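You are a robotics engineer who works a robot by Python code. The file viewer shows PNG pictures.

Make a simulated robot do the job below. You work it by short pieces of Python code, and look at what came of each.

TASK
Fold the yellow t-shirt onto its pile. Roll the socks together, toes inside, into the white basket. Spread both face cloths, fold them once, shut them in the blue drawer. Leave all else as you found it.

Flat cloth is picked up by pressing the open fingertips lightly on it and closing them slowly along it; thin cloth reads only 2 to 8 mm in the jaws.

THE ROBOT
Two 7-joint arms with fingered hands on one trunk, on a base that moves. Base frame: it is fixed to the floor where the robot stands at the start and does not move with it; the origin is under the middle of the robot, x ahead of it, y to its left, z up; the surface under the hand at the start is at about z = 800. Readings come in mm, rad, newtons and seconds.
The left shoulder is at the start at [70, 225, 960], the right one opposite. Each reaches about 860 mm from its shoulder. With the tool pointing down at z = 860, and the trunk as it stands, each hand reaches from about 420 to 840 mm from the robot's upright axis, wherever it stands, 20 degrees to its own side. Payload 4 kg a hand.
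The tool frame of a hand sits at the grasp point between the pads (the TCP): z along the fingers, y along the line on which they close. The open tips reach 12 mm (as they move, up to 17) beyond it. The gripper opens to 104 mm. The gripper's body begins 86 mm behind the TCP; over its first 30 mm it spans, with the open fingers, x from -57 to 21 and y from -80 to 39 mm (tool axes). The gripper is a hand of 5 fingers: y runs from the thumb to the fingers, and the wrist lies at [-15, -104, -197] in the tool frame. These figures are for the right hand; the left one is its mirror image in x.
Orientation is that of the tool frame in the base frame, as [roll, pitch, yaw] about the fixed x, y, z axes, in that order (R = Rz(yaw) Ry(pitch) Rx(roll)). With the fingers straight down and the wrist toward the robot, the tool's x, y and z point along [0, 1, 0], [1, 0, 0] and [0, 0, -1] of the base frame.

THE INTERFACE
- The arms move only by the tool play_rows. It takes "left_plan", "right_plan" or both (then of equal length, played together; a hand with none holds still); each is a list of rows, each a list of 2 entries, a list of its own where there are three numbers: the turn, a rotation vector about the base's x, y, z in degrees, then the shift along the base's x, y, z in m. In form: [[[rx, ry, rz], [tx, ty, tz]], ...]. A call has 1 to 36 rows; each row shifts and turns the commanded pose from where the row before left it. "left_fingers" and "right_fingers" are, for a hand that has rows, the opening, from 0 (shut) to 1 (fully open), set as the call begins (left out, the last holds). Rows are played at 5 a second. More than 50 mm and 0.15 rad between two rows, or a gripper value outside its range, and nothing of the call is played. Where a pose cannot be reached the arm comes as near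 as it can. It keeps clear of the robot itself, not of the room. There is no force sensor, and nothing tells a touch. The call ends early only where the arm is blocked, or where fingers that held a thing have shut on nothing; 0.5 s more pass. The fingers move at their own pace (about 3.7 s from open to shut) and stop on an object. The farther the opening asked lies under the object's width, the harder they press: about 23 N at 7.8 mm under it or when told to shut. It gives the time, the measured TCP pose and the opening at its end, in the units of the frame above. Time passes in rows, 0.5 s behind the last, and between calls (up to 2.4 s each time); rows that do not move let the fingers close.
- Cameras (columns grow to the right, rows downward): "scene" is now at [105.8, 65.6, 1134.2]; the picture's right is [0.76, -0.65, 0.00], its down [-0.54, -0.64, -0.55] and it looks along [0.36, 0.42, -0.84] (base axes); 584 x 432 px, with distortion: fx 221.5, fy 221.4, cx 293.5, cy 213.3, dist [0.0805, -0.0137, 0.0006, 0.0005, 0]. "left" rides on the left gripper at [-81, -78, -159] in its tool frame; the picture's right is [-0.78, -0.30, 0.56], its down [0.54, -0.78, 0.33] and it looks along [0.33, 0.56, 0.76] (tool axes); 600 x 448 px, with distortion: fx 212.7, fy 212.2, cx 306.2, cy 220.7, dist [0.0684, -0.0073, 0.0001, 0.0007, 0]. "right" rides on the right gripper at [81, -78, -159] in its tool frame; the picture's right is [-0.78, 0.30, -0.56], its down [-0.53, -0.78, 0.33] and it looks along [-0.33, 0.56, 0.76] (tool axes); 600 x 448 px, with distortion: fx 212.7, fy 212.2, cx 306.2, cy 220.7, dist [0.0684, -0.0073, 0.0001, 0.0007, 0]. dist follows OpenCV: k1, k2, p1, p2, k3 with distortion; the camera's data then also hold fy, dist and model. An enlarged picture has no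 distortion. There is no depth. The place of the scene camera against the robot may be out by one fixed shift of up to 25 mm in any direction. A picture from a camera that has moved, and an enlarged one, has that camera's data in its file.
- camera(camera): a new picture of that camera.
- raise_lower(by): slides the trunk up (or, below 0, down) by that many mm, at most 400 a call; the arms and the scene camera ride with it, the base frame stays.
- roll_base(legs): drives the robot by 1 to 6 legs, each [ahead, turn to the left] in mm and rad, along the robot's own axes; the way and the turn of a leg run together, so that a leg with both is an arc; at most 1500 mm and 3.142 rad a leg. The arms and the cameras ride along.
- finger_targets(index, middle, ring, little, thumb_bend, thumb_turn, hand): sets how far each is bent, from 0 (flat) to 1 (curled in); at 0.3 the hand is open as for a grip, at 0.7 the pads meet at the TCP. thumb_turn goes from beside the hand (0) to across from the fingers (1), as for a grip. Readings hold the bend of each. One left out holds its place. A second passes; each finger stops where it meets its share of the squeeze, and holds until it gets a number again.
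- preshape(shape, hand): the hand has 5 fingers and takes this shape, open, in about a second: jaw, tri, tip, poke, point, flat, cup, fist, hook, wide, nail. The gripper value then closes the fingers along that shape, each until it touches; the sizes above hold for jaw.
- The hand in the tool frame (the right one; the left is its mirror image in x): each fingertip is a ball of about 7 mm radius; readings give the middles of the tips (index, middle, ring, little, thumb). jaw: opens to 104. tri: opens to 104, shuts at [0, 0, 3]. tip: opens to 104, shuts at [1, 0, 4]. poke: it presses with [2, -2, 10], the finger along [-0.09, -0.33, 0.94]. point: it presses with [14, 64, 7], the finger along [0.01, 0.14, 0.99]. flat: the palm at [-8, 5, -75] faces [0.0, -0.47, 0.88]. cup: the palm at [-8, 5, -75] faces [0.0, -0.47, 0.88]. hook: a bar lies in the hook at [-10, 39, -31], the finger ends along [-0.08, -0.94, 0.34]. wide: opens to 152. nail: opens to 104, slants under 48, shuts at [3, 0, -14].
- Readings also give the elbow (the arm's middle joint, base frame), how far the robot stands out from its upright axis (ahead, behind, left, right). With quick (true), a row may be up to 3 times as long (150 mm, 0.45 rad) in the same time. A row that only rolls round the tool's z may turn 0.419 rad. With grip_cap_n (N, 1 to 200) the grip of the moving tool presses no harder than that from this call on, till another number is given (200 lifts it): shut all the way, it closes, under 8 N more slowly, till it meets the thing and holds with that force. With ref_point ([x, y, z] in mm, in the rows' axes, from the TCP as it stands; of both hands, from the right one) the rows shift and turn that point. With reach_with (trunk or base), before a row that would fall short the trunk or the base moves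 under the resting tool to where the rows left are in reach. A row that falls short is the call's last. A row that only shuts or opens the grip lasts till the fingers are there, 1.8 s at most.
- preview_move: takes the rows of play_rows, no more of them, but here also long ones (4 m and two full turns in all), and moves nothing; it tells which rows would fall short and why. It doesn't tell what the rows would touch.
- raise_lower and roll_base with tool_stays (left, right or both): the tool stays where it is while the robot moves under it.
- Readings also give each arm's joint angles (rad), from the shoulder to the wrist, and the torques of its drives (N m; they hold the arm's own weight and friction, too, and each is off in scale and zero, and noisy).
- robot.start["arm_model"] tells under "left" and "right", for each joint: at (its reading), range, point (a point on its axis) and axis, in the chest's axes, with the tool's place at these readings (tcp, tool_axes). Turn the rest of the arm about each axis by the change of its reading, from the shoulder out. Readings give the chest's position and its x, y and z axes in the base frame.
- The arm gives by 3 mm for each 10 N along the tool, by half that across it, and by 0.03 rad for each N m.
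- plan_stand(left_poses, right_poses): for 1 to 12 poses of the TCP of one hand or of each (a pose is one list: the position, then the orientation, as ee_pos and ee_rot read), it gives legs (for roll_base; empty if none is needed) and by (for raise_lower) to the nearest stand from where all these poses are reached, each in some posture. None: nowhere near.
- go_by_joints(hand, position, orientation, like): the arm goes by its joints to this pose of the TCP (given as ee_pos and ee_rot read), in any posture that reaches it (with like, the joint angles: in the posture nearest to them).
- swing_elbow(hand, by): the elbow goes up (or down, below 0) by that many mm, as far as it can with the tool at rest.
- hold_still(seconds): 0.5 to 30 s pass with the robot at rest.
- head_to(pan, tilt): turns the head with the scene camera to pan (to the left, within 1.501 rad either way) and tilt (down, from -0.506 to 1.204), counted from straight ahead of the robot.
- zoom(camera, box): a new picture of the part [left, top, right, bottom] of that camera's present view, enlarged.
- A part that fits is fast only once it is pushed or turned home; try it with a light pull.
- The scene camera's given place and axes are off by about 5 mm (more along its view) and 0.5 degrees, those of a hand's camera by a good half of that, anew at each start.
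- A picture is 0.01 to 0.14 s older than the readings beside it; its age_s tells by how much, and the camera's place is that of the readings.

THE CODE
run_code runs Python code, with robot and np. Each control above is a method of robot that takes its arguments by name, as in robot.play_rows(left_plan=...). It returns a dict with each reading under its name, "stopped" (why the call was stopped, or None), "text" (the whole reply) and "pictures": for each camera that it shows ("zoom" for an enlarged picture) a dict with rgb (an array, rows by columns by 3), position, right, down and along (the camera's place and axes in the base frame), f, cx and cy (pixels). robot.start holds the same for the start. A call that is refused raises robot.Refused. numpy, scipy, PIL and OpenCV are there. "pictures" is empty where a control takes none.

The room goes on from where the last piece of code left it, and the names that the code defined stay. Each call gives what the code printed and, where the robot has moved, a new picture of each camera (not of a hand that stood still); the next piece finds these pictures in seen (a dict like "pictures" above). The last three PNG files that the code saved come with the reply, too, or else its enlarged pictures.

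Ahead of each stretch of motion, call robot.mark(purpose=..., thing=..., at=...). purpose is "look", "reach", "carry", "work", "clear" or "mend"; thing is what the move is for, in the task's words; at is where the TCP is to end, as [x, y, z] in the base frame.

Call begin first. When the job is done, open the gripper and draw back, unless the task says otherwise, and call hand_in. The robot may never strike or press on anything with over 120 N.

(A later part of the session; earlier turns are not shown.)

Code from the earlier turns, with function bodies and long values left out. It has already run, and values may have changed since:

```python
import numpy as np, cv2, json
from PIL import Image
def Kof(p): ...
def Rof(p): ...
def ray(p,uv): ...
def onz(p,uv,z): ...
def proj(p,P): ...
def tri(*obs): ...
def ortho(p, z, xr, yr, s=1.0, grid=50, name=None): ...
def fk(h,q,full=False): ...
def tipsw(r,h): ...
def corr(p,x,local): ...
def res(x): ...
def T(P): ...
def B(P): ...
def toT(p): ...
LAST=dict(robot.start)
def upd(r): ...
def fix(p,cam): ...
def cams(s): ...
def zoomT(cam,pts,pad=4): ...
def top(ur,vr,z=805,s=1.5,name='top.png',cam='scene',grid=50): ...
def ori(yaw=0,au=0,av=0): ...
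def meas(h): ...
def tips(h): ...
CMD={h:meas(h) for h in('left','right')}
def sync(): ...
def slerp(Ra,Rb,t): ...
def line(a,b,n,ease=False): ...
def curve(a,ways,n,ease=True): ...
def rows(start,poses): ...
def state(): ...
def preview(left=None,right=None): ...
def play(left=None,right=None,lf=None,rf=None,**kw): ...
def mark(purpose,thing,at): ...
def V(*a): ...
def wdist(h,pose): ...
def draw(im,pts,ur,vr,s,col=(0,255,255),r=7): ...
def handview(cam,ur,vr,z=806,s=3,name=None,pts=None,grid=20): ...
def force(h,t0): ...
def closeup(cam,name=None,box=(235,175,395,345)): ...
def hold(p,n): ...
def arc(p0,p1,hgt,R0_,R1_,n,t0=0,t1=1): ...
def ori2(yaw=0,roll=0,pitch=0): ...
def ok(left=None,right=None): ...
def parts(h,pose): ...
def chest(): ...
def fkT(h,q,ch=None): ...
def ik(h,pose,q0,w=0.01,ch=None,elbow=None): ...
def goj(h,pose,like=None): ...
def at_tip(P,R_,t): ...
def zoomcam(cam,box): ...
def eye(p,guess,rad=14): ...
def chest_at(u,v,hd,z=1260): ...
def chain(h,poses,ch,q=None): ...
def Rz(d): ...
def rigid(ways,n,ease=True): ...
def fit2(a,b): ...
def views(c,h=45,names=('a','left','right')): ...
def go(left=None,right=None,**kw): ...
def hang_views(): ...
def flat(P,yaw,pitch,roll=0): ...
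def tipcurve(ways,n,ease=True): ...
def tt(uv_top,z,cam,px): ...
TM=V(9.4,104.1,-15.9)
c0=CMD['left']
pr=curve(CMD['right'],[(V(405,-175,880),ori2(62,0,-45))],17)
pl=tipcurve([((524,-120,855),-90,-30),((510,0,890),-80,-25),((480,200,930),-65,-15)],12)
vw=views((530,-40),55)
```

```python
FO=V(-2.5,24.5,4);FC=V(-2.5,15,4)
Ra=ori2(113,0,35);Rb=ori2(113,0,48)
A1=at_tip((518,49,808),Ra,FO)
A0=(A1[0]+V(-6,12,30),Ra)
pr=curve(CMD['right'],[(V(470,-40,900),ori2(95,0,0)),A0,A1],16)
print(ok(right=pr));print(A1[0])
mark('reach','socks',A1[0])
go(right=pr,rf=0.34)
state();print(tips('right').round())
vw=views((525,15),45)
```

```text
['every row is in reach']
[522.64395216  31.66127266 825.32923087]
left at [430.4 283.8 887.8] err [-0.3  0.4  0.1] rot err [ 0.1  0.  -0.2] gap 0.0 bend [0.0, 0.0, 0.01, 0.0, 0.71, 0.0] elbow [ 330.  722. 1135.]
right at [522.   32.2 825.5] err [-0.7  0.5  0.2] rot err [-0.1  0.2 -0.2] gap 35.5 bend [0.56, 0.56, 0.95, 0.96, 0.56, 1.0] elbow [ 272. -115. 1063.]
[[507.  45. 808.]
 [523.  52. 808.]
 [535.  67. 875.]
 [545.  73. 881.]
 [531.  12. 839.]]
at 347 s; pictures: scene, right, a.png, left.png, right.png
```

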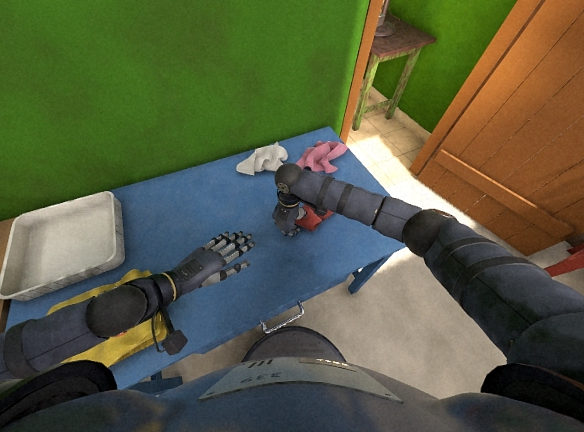

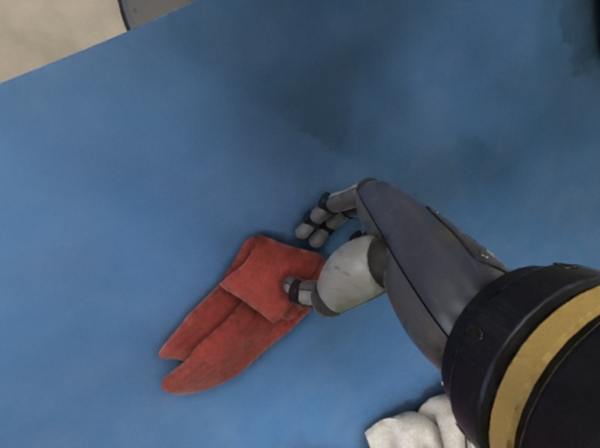

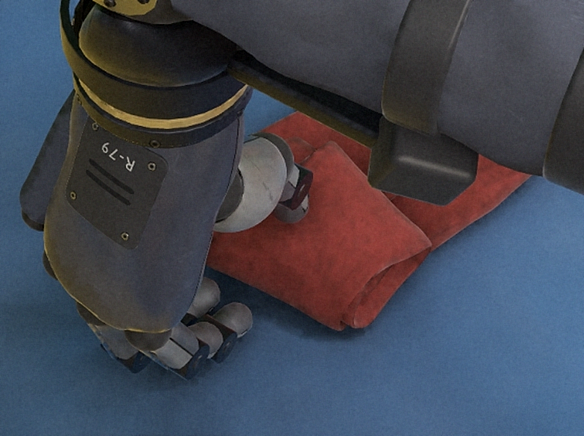

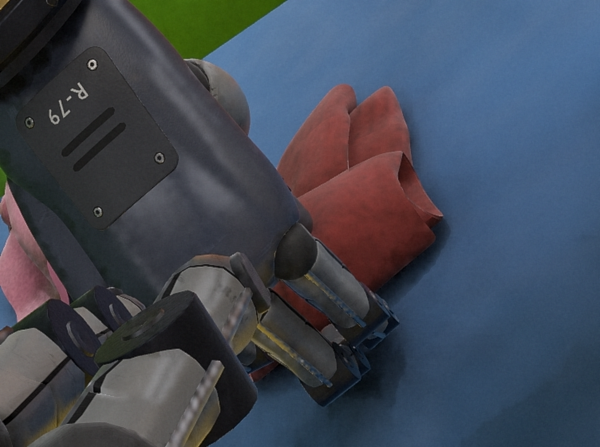

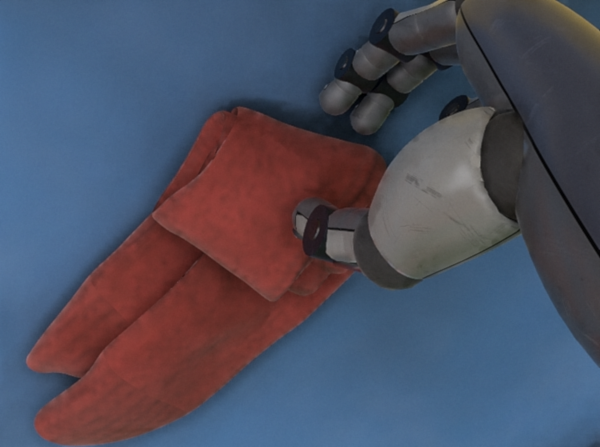

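```python
A2=at_tip((524,25,807.5),Rb,V(-2.5,13.5,4))
mark('work','socks',A2[0])
go(right=line(CMD['right'],A2,5),rf=0.125,grip_cap_n=15)
print(tips('right').round(),LAST['right_finger_gap'])
go(right=line(CMD['right'],(A2[0]+V(0,0,-1),Rb),3),rf=0)
print(tips('right').round(),LAST['right_finger_gap'])
vw=views((525,15),45)
```

```text
[[515.  21. 813.]
 [532.  29. 814.]
 [531.  67. 867.]
 [540.  76. 871.]
 [527.  12. 827.]] 11.8
[[515.  20. 812.]
 [530.  27. 813.]
 [528.  72. 869.]
 [539.  79. 873.]
 [527.  12. 826.]] 7.2
at 349 s; pictures: scene, right, a.png, left.png, right.png
```

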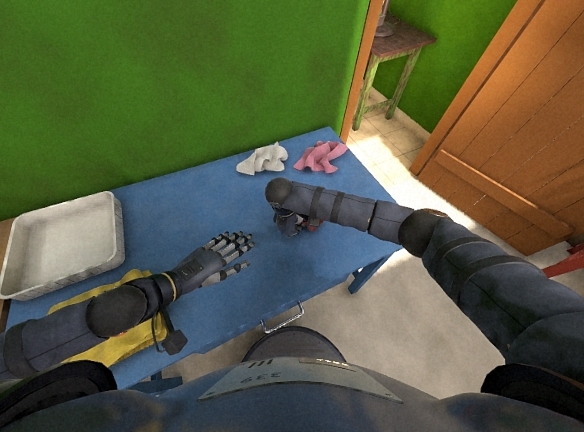

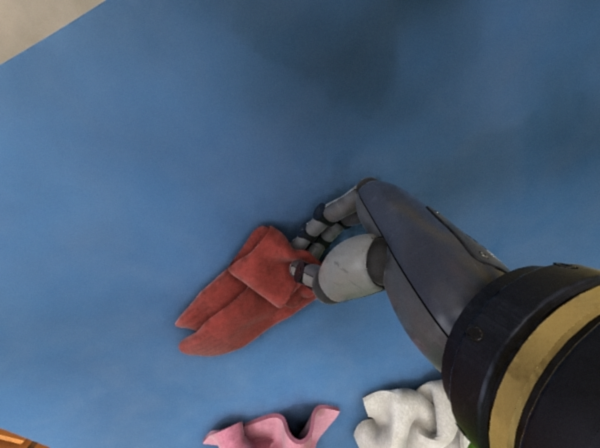

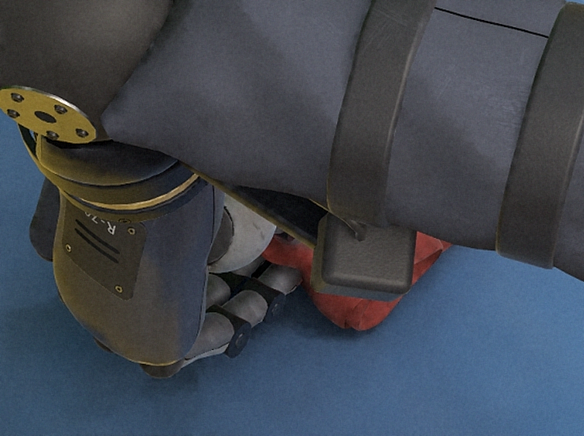

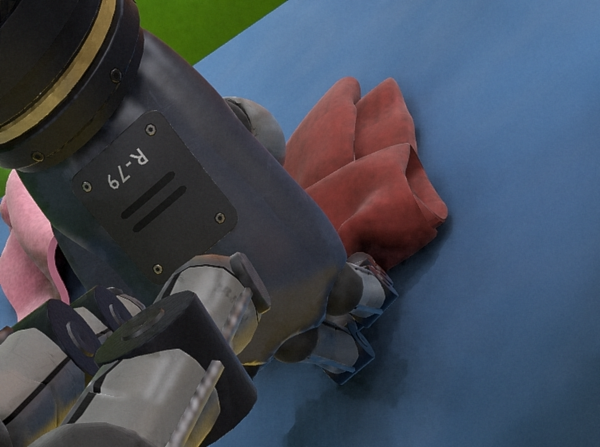

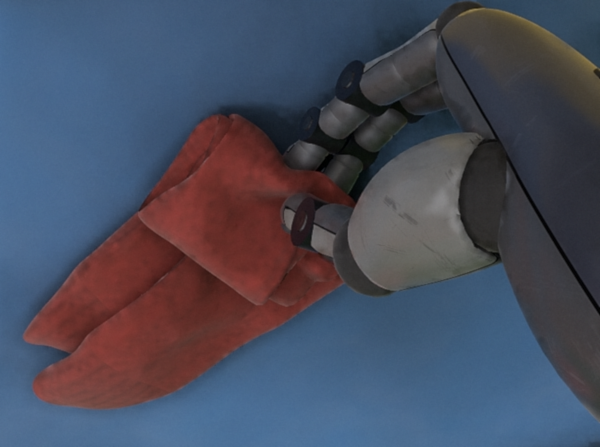

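```python
G=CMD['right'][0].copy();d=V(np.cos(np.radians(-76)),np.sin(np.radians(-76)),0)
def gp(x,z,yaw,p): 
    P=G+d*x;P[2]=z;return (P,ori2(yaw,0,p))
ways=[gp(7,840,110,27),gp(28,859,105,0),gp(55,865,100,-25),gp(80,857,95,-44)]
pr=curve(CMD['right'],ways,15)
mark('work','socks',pr[-1][0])
go(right=pr)
state()
vw=views((540,-50),50)
```

```text
['right hand would fall short: row 12, 13, 14, 15 (row 12: joint 4 at its end (1 is at the shoulder); short by 6.0 mm and 0.07 rad; the last pose is in reach with the trunk']
Traceback (most recent call last):
  File "code124", line 7, in <module>
    go(right=pr)
    ~~^^^^^^^^^^
  File "code87", line 4, in go
    if o!=['every row is in reach']: print(o);raise RuntimeError('not in reach')
                                              ^^^^^^^^^^^^^^^^^^^^^^^^^^^^^^^^^^
RuntimeError: not in reach
at 349 s; pictures: scene
```

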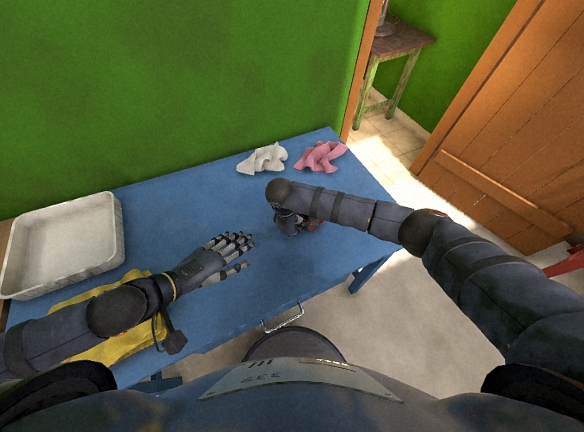

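```python
mark('work','socks',CMD['right'][0])
c0=dict(CMD)
upd(robot.roll_base(legs=[[0,0.45]],tool_stays='both'))
state();sync()
G=V(486,175,826)
ways=[(V(515,60,825),ori2(112,0,45)),(G,ori2(110,0,38))]
pr=curve(CMD['right'],ways,9)
pl=curve(CMD['left'],[(V(470,430,930),ori2(-70,0,-5))],9)
mark('work','socks',pr[-1][0])
go(left=pl,right=pr)
ways=[gp(6,842,108,22),gp(28,859,104,-2),gp(55,865,100,-25),gp(80,857,95,-44)]
pr=curve(CMD['right'],ways,14)
print(ok(right=pr))
state()
vw=views((500,110),60)
```

```text
left at [429.9 284.1 887.6] err [-0.8  0.7 -0.1] rot err [ 0.1 -0.2  0.2] gap 0.0 bend [0.0, 0.0, 0.01, 0.0, 0.71, 0.0] elbow [ 237.  704. 1031.]
right at [524.6  20.4 820.2] err [0.6 1.9 1. ] rot err [ 0.1 -0.2  0. ] gap 4.5 bend [0.69, 0.7, 1.0, 1.0, 0.68, 1.0] elbow [ 342. -163. 1076.]
['every row is in reach']
left at [469.9 429.2 930.3] err [-0.1 -0.8  0.3] rot err [-0.2 -0.1  0.2] gap 0.0 bend [0.0, 0.0, 0.01, 0.0, 0.71, 0.0] elbow [ 234.  779. 1142.]
right at [486.4 175.3 826.2] err [0.4 0.3 0.2] rot err [-0.2 -0.   0.2] gap 4.5 bend [0.69, 0.7, 1.0, 1.0, 0.68, 1.0] elbow [ 371.  -71. 1037.]
at 356 s; pictures: scene, right, left, a.png, left.png, right.png
```

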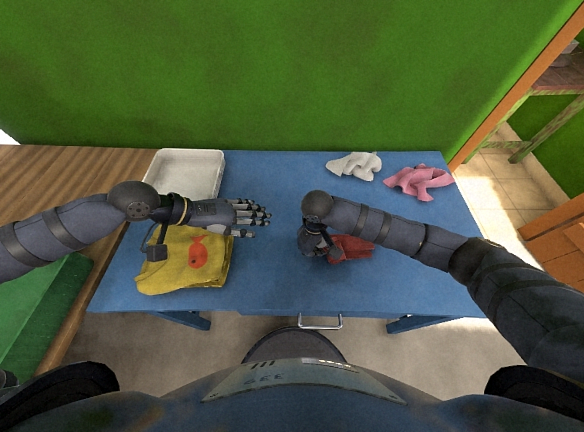

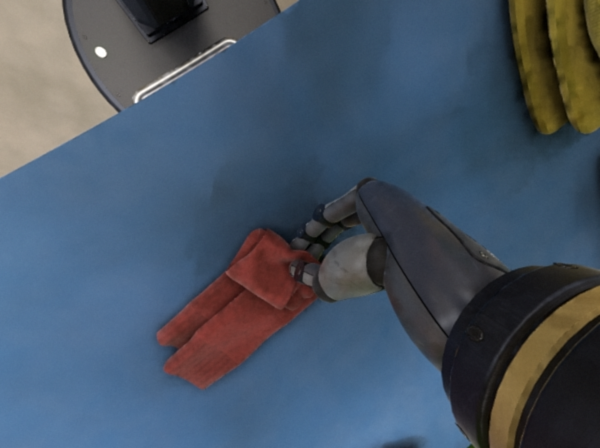

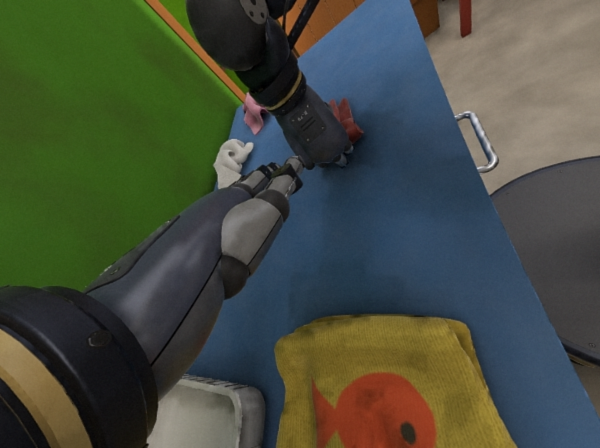

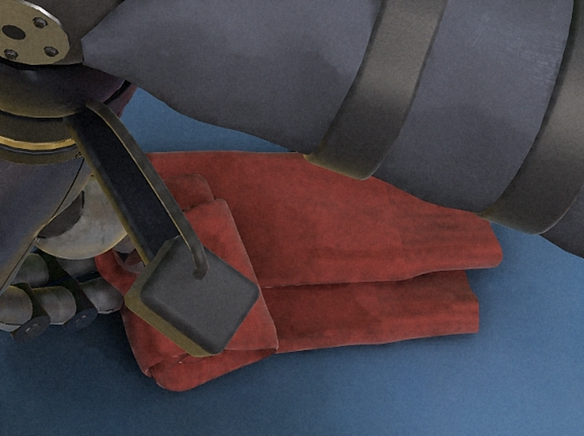

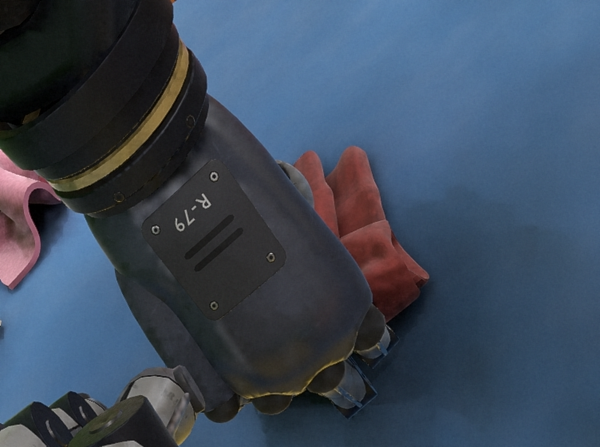

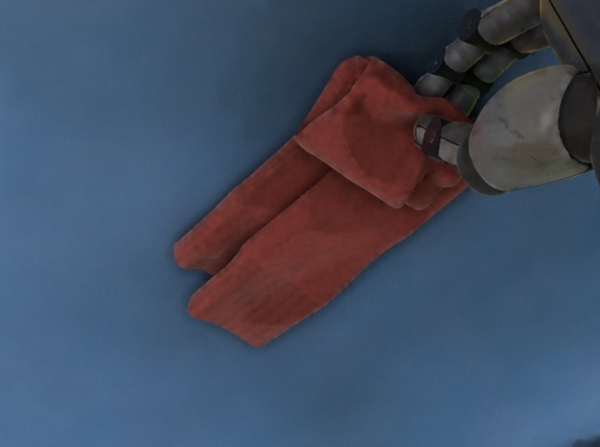

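```python
mark('work','socks',pr[-1][0])
go(right=pr)
state()
vw=views((500,100),50)
```

```text
left at [470.1 429.  930.1] err [ 0.1 -1.   0.1] rot err [-0.1 -0.   0.2] gap 0.0 bend [0.0, 0.0, 0.01, 0.0, 0.71, 0.0] elbow [ 234.  779. 1142.]
right at [506.   97.1 857.5] err [ 0.6 -0.2  0.5] rot err [-0.1 -0.2 -0. ] gap 4.3 bend [0.69, 0.69, 1.0, 1.0, 0.68, 1.0] elbow [ 243. -163. 1011.]
at 360 s; pictures: scene, right, a.png, left.png, right.png
```

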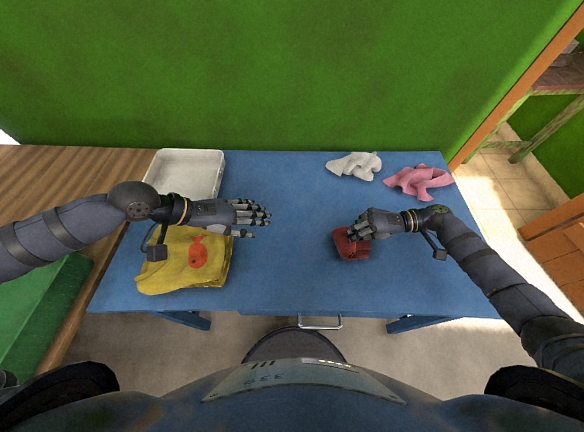

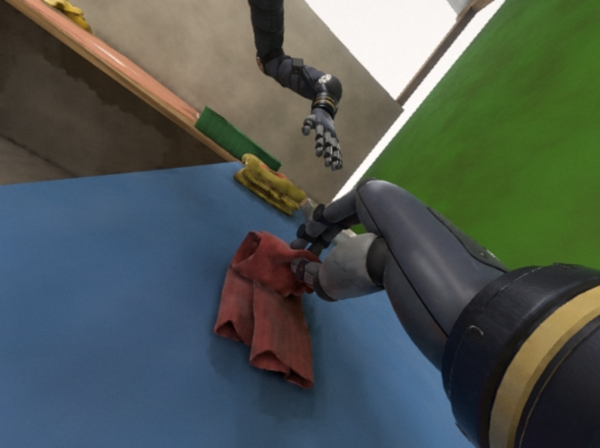

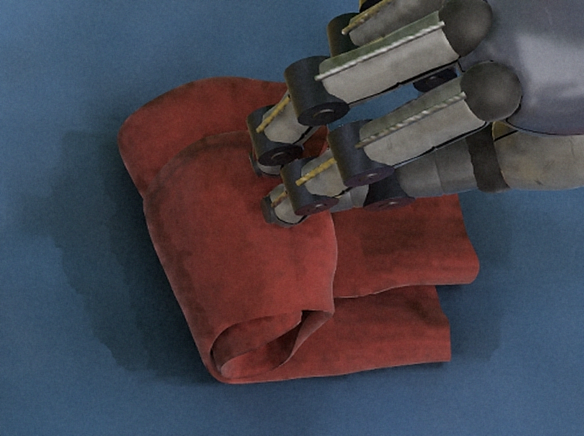

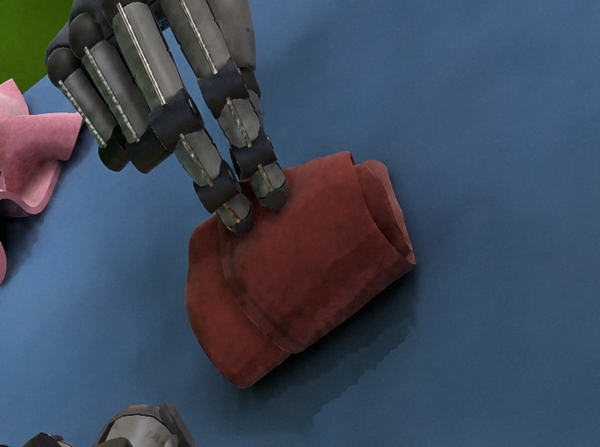

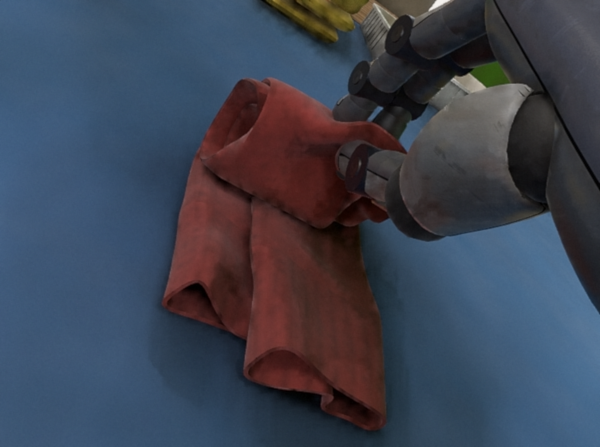

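```python
pr=curve(CMD['right'],[gp(98,851,93,-50),gp(113,838,92,-52)],7)
print(parts('right',pr[-1]))
mark('work','socks',pr[-1][0])
go(right=pr)
state()
vw=views((505,80),50)
```

```text
{'cam': array([ 438., -111.,  874.]), 'wrist': array([ 538., -208.,  878.])}
left at [470.  429.  930.1] err [ 0.  -1.   0.1] rot err [-0.1 -0.   0.2] gap 0.0 bend [0.0, 0.0, 0.01, 0.0, 0.71, 0.0] elbow [ 234.  779. 1141.]
right at [513.2  64.4 838.1] err [-0.1 -1.   0.1] rot err [-0.1 -0.2  0.2] gap 4.3 bend [0.69, 0.69, 1.0, 1.0, 0.68, 1.0] elbow [ 253. -149. 1004.]
at 362 s; pictures: scene, right, a.png, left.png, right.png
```

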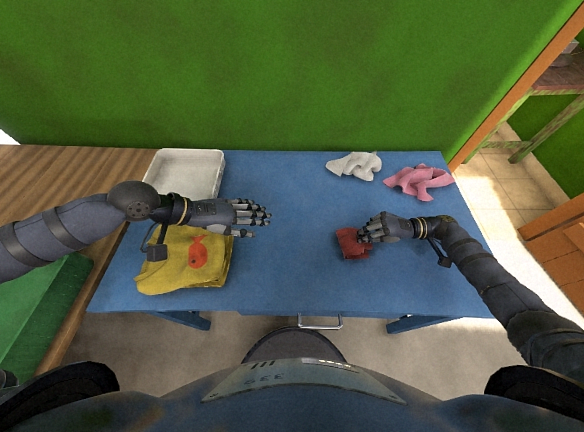

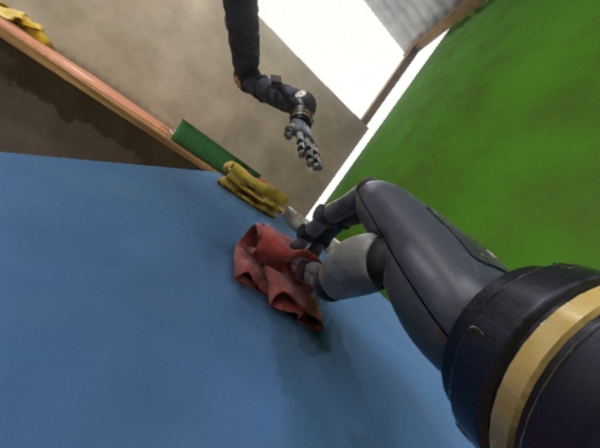

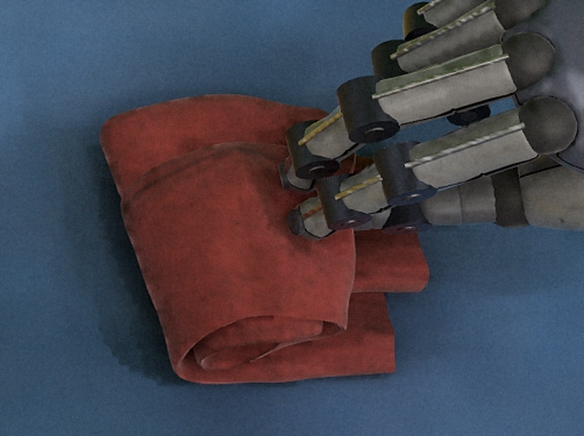

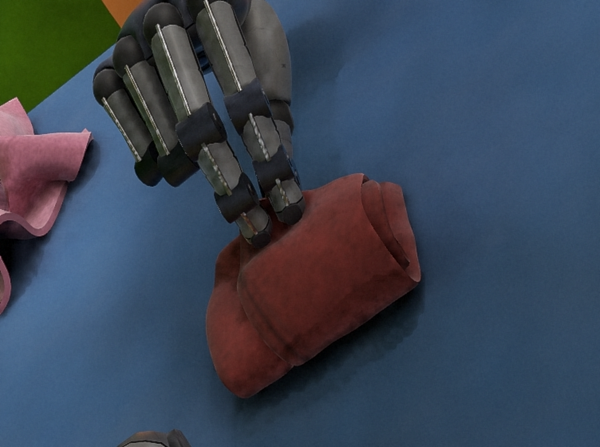

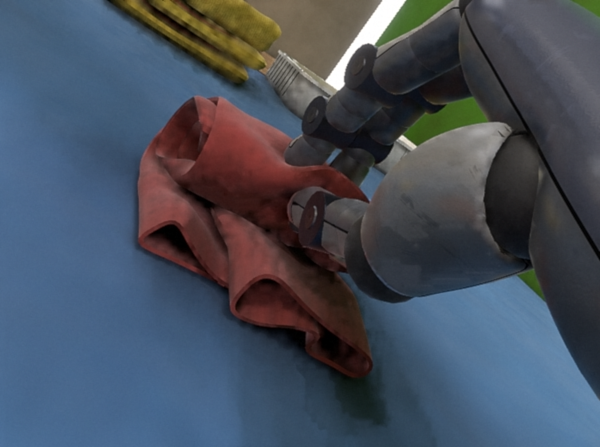

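```python
pl=tipcurve([((492,190,890),-78,-25),((496,112,858),-82,-30)],9)
mark('reach','socks',pl[-1][0])
go(left=pl)
Pr,Rr_=CMD['right'];d=V(0.03,-1,0)
mark('work','socks',Pr+d*60)
pr=line(CMD['right'],(Pr+V(0,0,4)+d*3,Rr_),3)
pr+=curve(pr[-1],[(Pr+V(0,0,8)+d*25,Rr_),(Pr+V(-10,0,25)+d*70,ori2(88,0,-48))],7)
pl=tipcurve([((497,106,857),-82,-30)],3)
c0=CMD['left'];CMD['left']=pl[-1]
pl+=tipcurve([((500,85,853),-83,-31),((502,70,843),-84,-32)],7);CMD['left']=c0
go(left=pl,right=pr,rf=0.25)
state();print(tips('left').round())
vw=views((505,80),50)
```

```text
left at [484.2 147.7 775.3] err [-0.1 -0.8  0.9] rot err [-0.2 -0.1  0.1] gap 0.0 bend [0.0, 0.0, 0.01, 0.0, 0.71, 0.0] elbow [280. 566. 971.]
right at [505.7  -6.  863.1] err [ 0.3 -1.3  0.1] rot err [-0.  -0.2 -0.1] gap 27.4 bend [0.6, 0.6, 0.95, 0.96, 0.6, 1.0] elbow [ 225. -191. 1029.]
[[480.  78. 847.]
 [503.  69. 848.]
 [525.  83. 847.]
 [544. 109. 847.]
 [447. 121. 845.]]
at 367 s; pictures: scene, right, left, a.png, left.png, right.png
```

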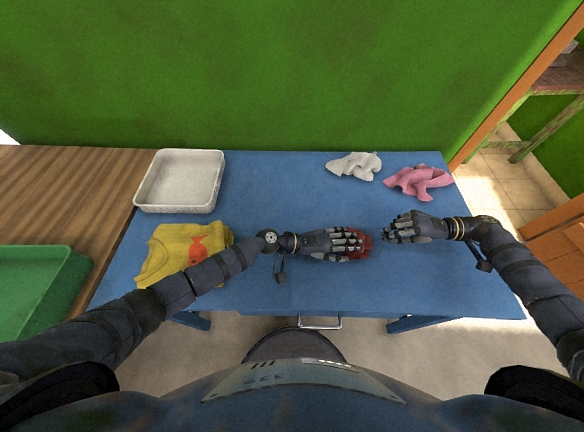

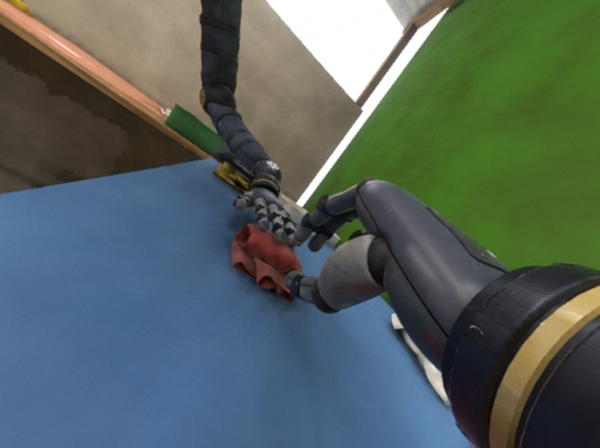

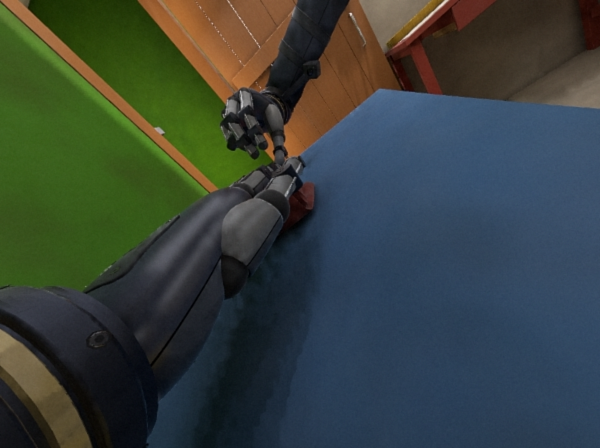

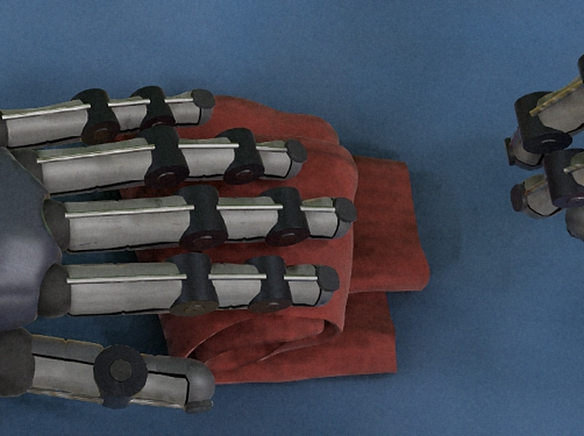

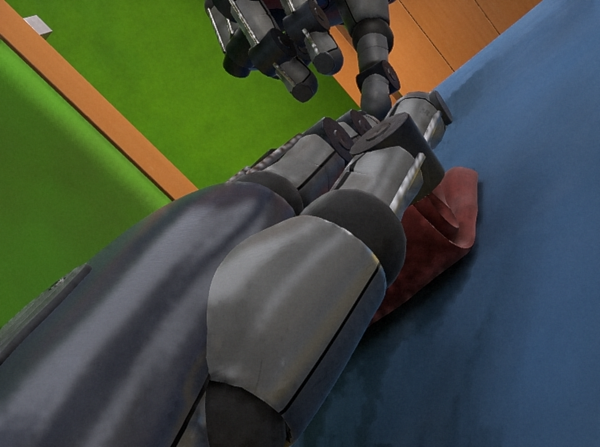

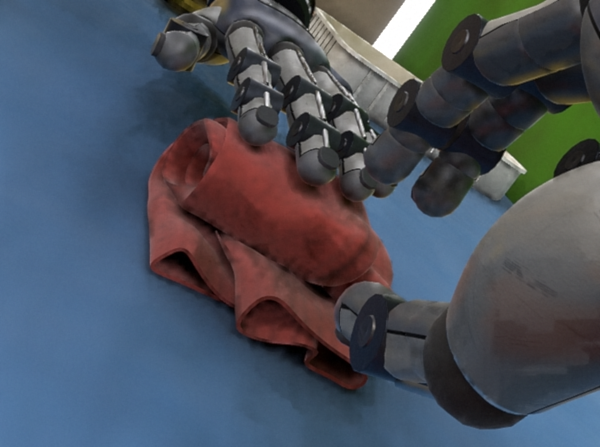

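```python
pl=tipcurve([((503,66,833),-85,-32)],2)
c0=CMD['left'];CMD['left']=pl[-1]
pl+=tipcurve([((505,15,831),-87,-32),((505,-35,831),-89,-32)],14,False);CMD['left']=c0
pr=curve(CMD['right'],[(V(470,-70,880),ori2(75,0,-45)),(V(430,-110,885),ori2(65,0,-42))],16)
mark('work','socks',pl[-1][0])
go(left=pl,right=pr)
state();print(tips('left').round())
vw=views((505,40),55)
```

```text
left at [494.5  44.6 762.3] err [ 0.3 -0.1 -0.1] rot err [-0.1  0.2  0.3] gap 0.0 bend [0.0, 0.0, 0.01, 0.0, 0.71, 0.0] elbow [311. 458. 975.]
right at [ 430.  -110.5  885.2] err [-0.  -0.5  0.2] rot err [ 0.3 -0.3  0.2] gap 27.4 bend [0.6, 0.6, 0.95, 0.96, 0.6, 1.0] elbow [  77. -233. 1078.]
[[484. -24. 834.]
 [507. -35. 835.]
 [530. -24. 834.]
 [551.   1. 833.]
 [455.  21. 832.]]
at 371 s; pictures: scene, right, left, a.png, left.png, right.png
```

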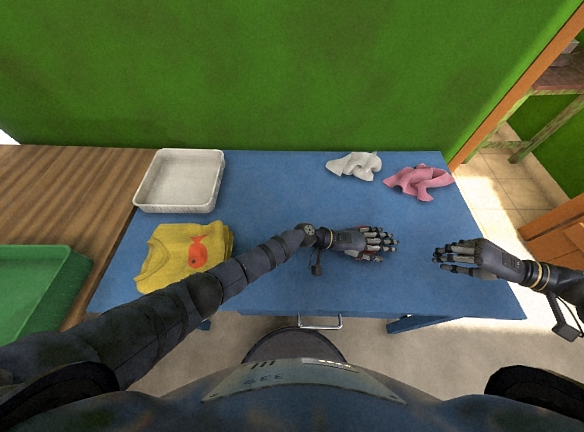

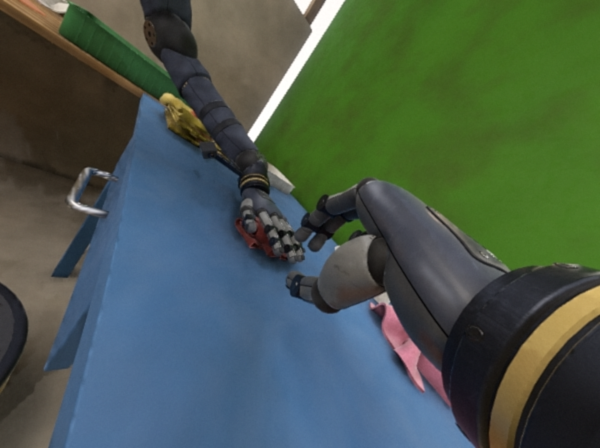

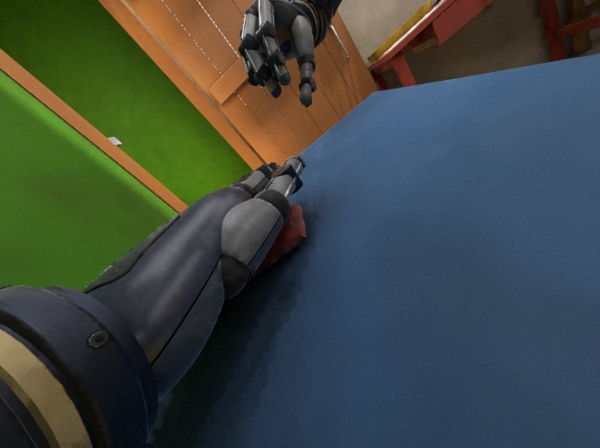

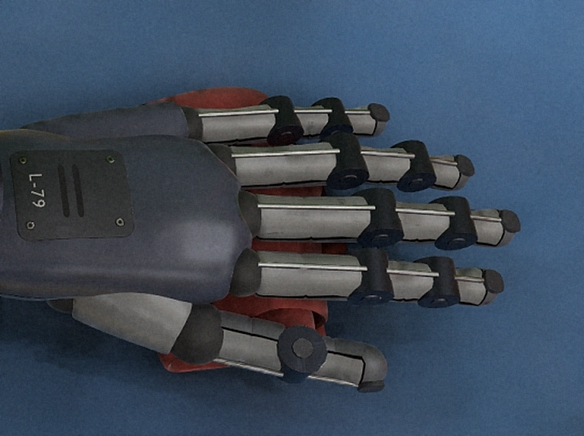

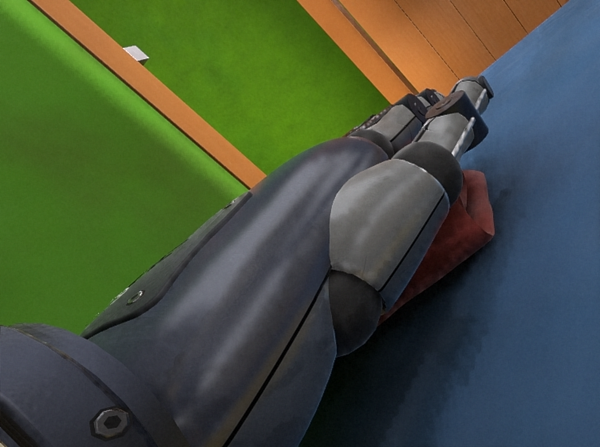

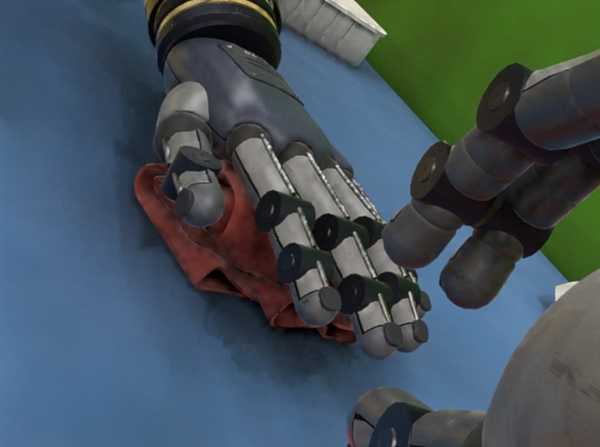

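```python
pl=tipcurve([((505,-90,831),-89,-32)],9,False)
pr=curve(CMD['right'],[(V(420,-150,885),ori2(62,0,-42))],9)
mark('work','socks',pl[-1][0])
go(left=pl,right=pr)
state();print(tips('left').round())
vw=views((505,10),55)
```

```text
left at [494.1 -11.  762.9] err [-0.1 -0.7  0.5] rot err [-0.1  0.2  0.3] gap 0.0 bend [0.0, 0.0, 0.01, 0.0, 0.71, 0.0] elbow [ 342.  412. 1005.]
right at [ 419.6 -150.6  885.3] err [-0.4 -0.6  0.3] rot err [-0.  -0.2  0.3] gap 27.4 bend [0.6, 0.6, 0.95, 0.96, 0.6, 1.0] elbow [  69. -228. 1075.]
[[484. -80. 834.]
 [507. -91. 836.]
 [530. -79. 835.]
 [550. -55. 834.]
 [455. -34. 833.]]
at 373 s; pictures: scene, right, left, a.png, left.png, right.png
```

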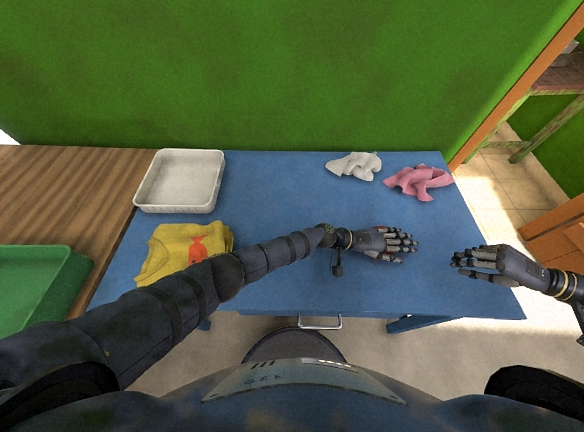

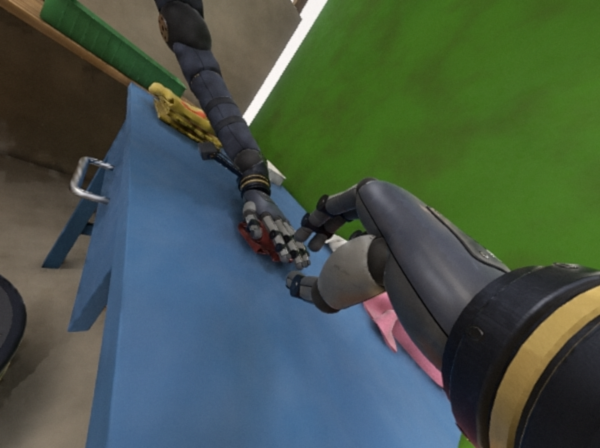

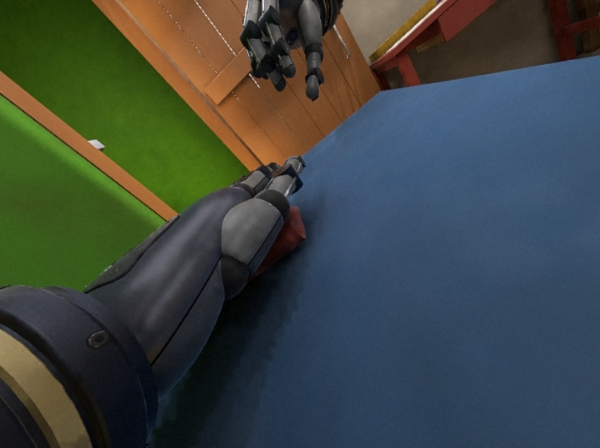

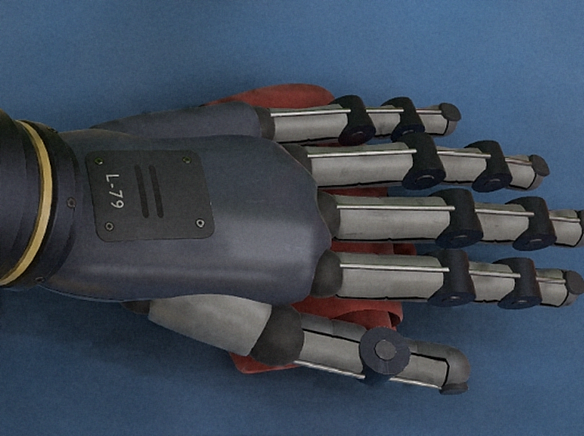

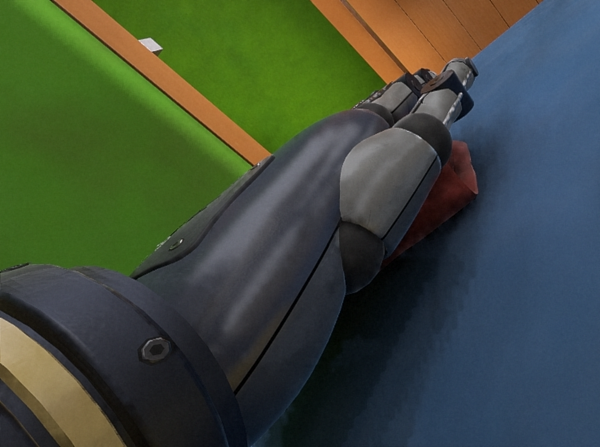

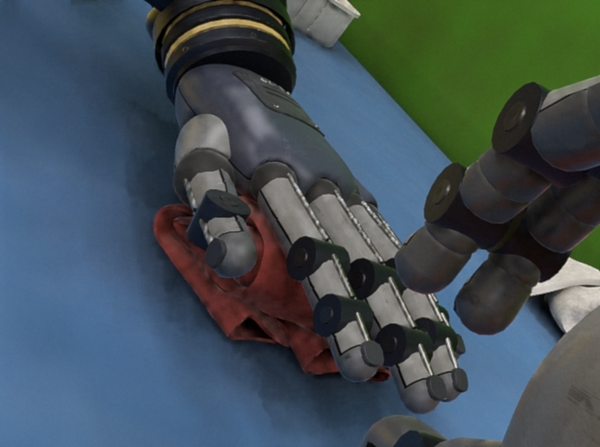

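```python
Q=(V(500,45,890),ori2(-85,0,-12))
pl=curve(CMD['left'],[(CMD['left'][0]+V(0,3,25),CMD['left'][1]),Q],8)
mark('reach','socks',Q[0])
go(left=pl)
upd(robot.preshape(shape='jaw',hand='left'))
state()
vw=views((505,10),55)
p=top((420,620),(-110,130),z=815,s=4,name='top.png',grid=20)
Image.fromarray(vw['right']['rgb']).resize((1200,896),Image.LANCZOS).save('right.png')
Image.fromarray(vw['left']['rgb']).resize((1200,896),Image.LANCZOS).save('left.png')
```

```text
left at [500.3  44.9 889.7] err [ 0.3 -0.1 -0.3] rot err [-0.   0.1  0.2] gap 97.8 bend [0.28, 0.26, 0.28, 0.24, 0.32, 0.88] elbow [ 469.  415. 1271.]
right at [ 420.1 -151.3  884.7] err [ 0.1 -1.3 -0.3] rot err [-0.  -0.2 -0.2] gap 27.4 bend [0.6, 0.6, 0.95, 0.96, 0.6, 1.0] elbow [  68. -228. 1073.]
at 376 s; pictures: scene, left, top.png, right.png, left.png
```

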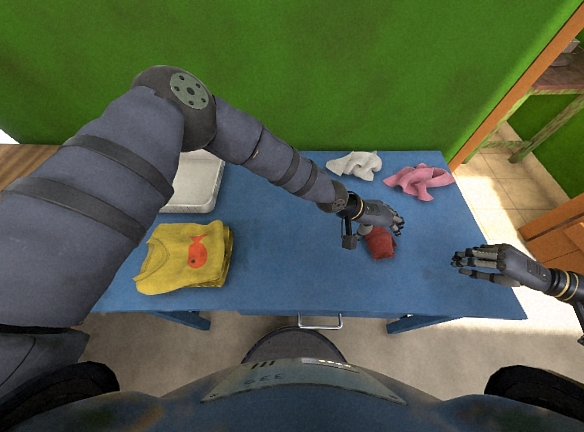

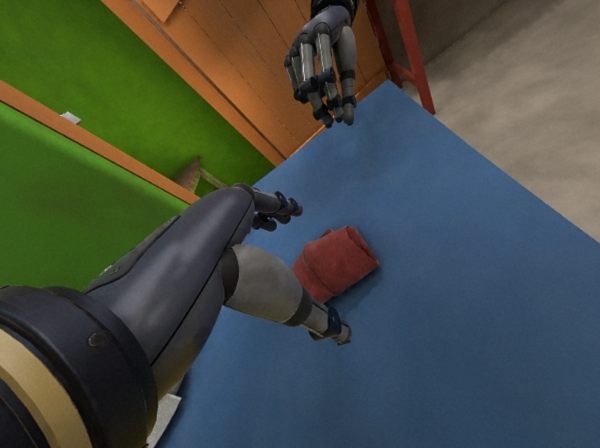

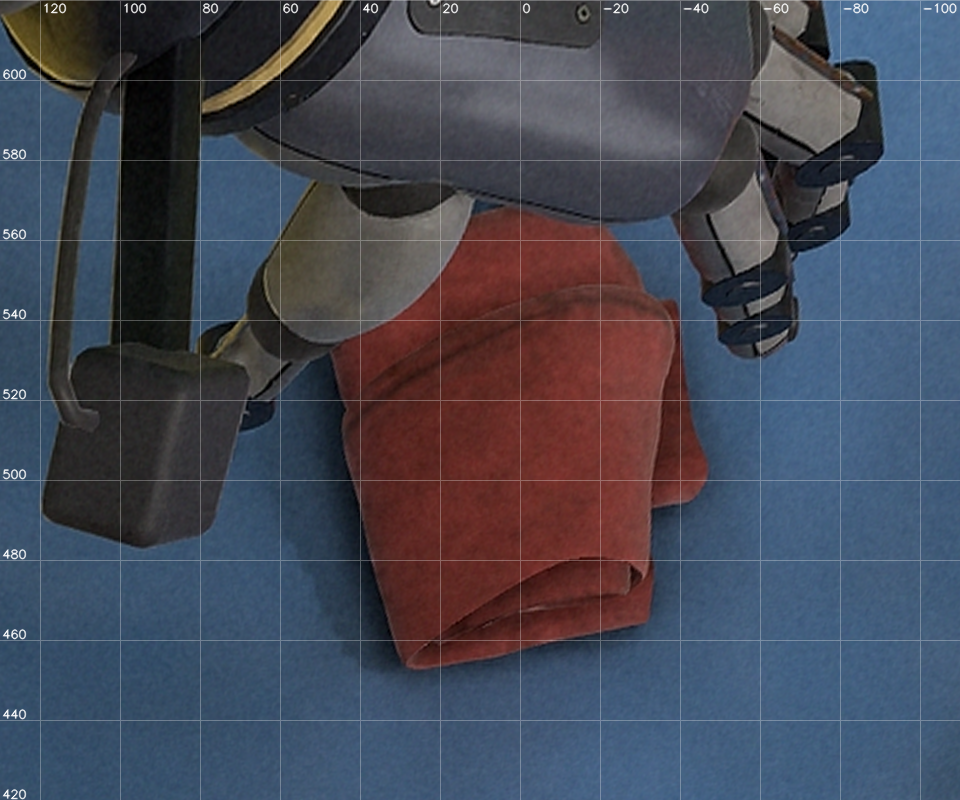

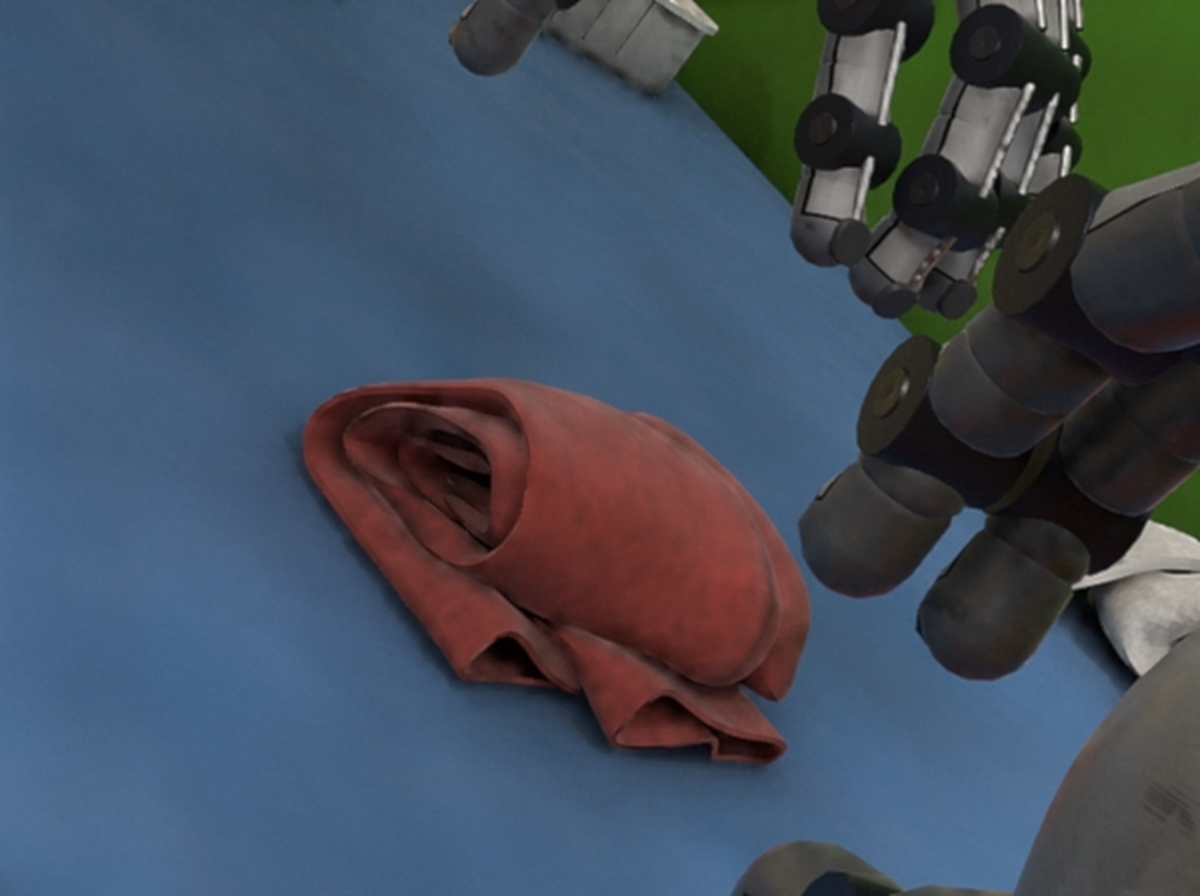

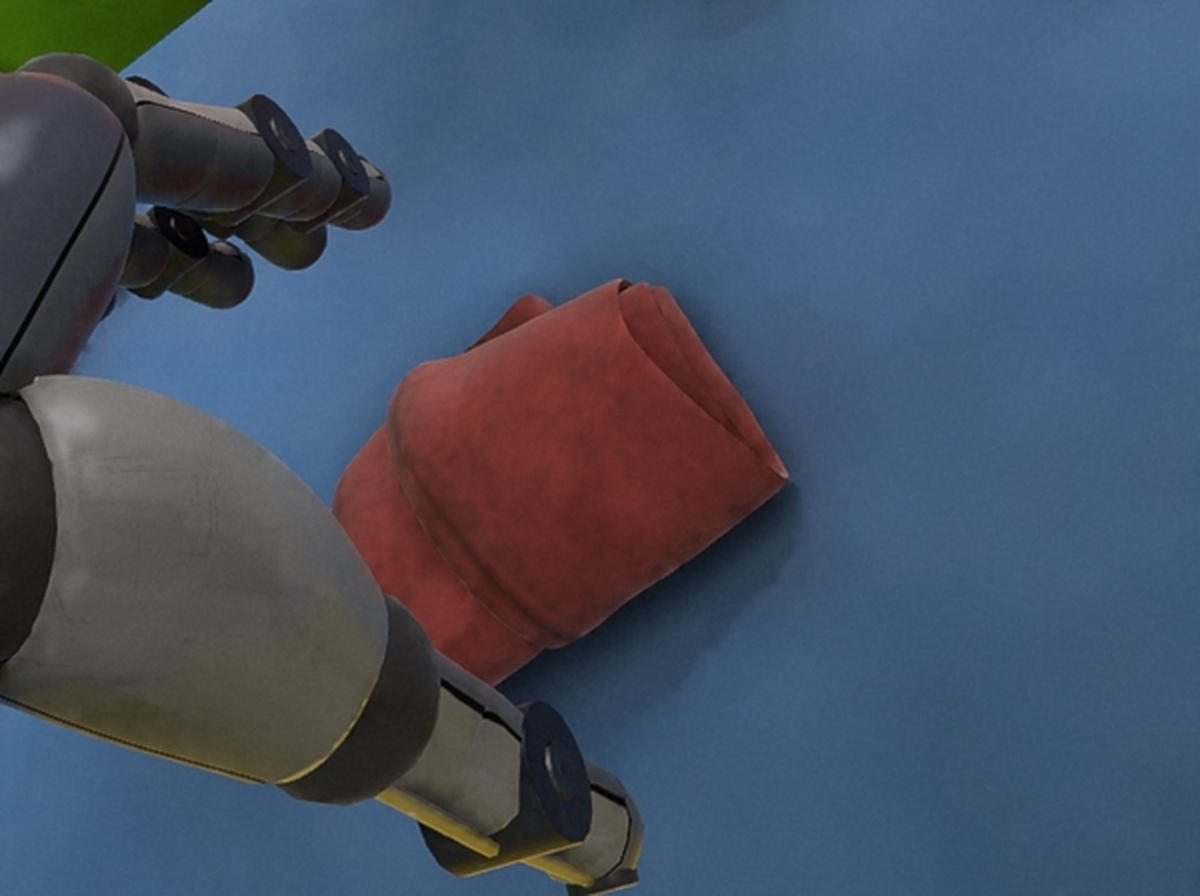

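```python
Rg=ori(-86);P=V(501,-2,813)
pl=curve(CMD['left'],[(P+V(0,3,40),Rg),(P,Rg)],7)
mark('reach','socks',P)
go(left=pl,lf=1.0,grip_cap_n=5)
print(tips('left').round())
mark('carry','socks',P+V(0,0,30))
go(left=hold((P,Rg),9),lf=0.5)
state()
go(left=line((P,Rg),(P+V(0,5,30),Rg),4,True))
state()
vw=views((505,0),55)
Image.fromarray(vw['right']['rgb']).resize((1200,896),Image.LANCZOS).save('right.png')
```

```text
[[499. -62. 811.]
 [517. -60. 809.]
 [533. -60. 814.]
 [548. -57. 833.]
 [496.  56. 811.]]
left at [501.1  -2.4 812.9] err [ 0.1 -0.4 -0.1] rot err [-0.2  0.1 -0. ] gap 40.5 bend [0.54, 0.54, 0.58, 0.58, 0.54, 1.0] elbow [ 438.  358. 1175.]
right at [ 420.2 -151.1  884.7] err [ 0.2 -1.1 -0.3] rot err [-0.  -0.2 -0.2] gap 27.4 bend [0.6, 0.6, 0.95, 0.96, 0.6, 1.0] elbow [  69. -227. 1074.]
left at [500.9   3.1 842.6] err [-0.1  0.1 -0.4] rot err [-0.1  0.1 -0. ] gap 40.4 bend [0.54, 0.54, 0.58, 0.58, 0.54, 1.0] elbow [ 449.  375. 1189.]
right at [ 420.1 -150.9  884.3] err [ 0.1 -0.9 -0.7] rot err [-0.  -0.2 -0.2] gap 27.4 bend [0.6, 0.6, 0.95, 0.96, 0.6, 1.0] elbow [  69. -227. 1073.]
at 382 s; pictures: scene, left, a.png, left.png, right.png
```

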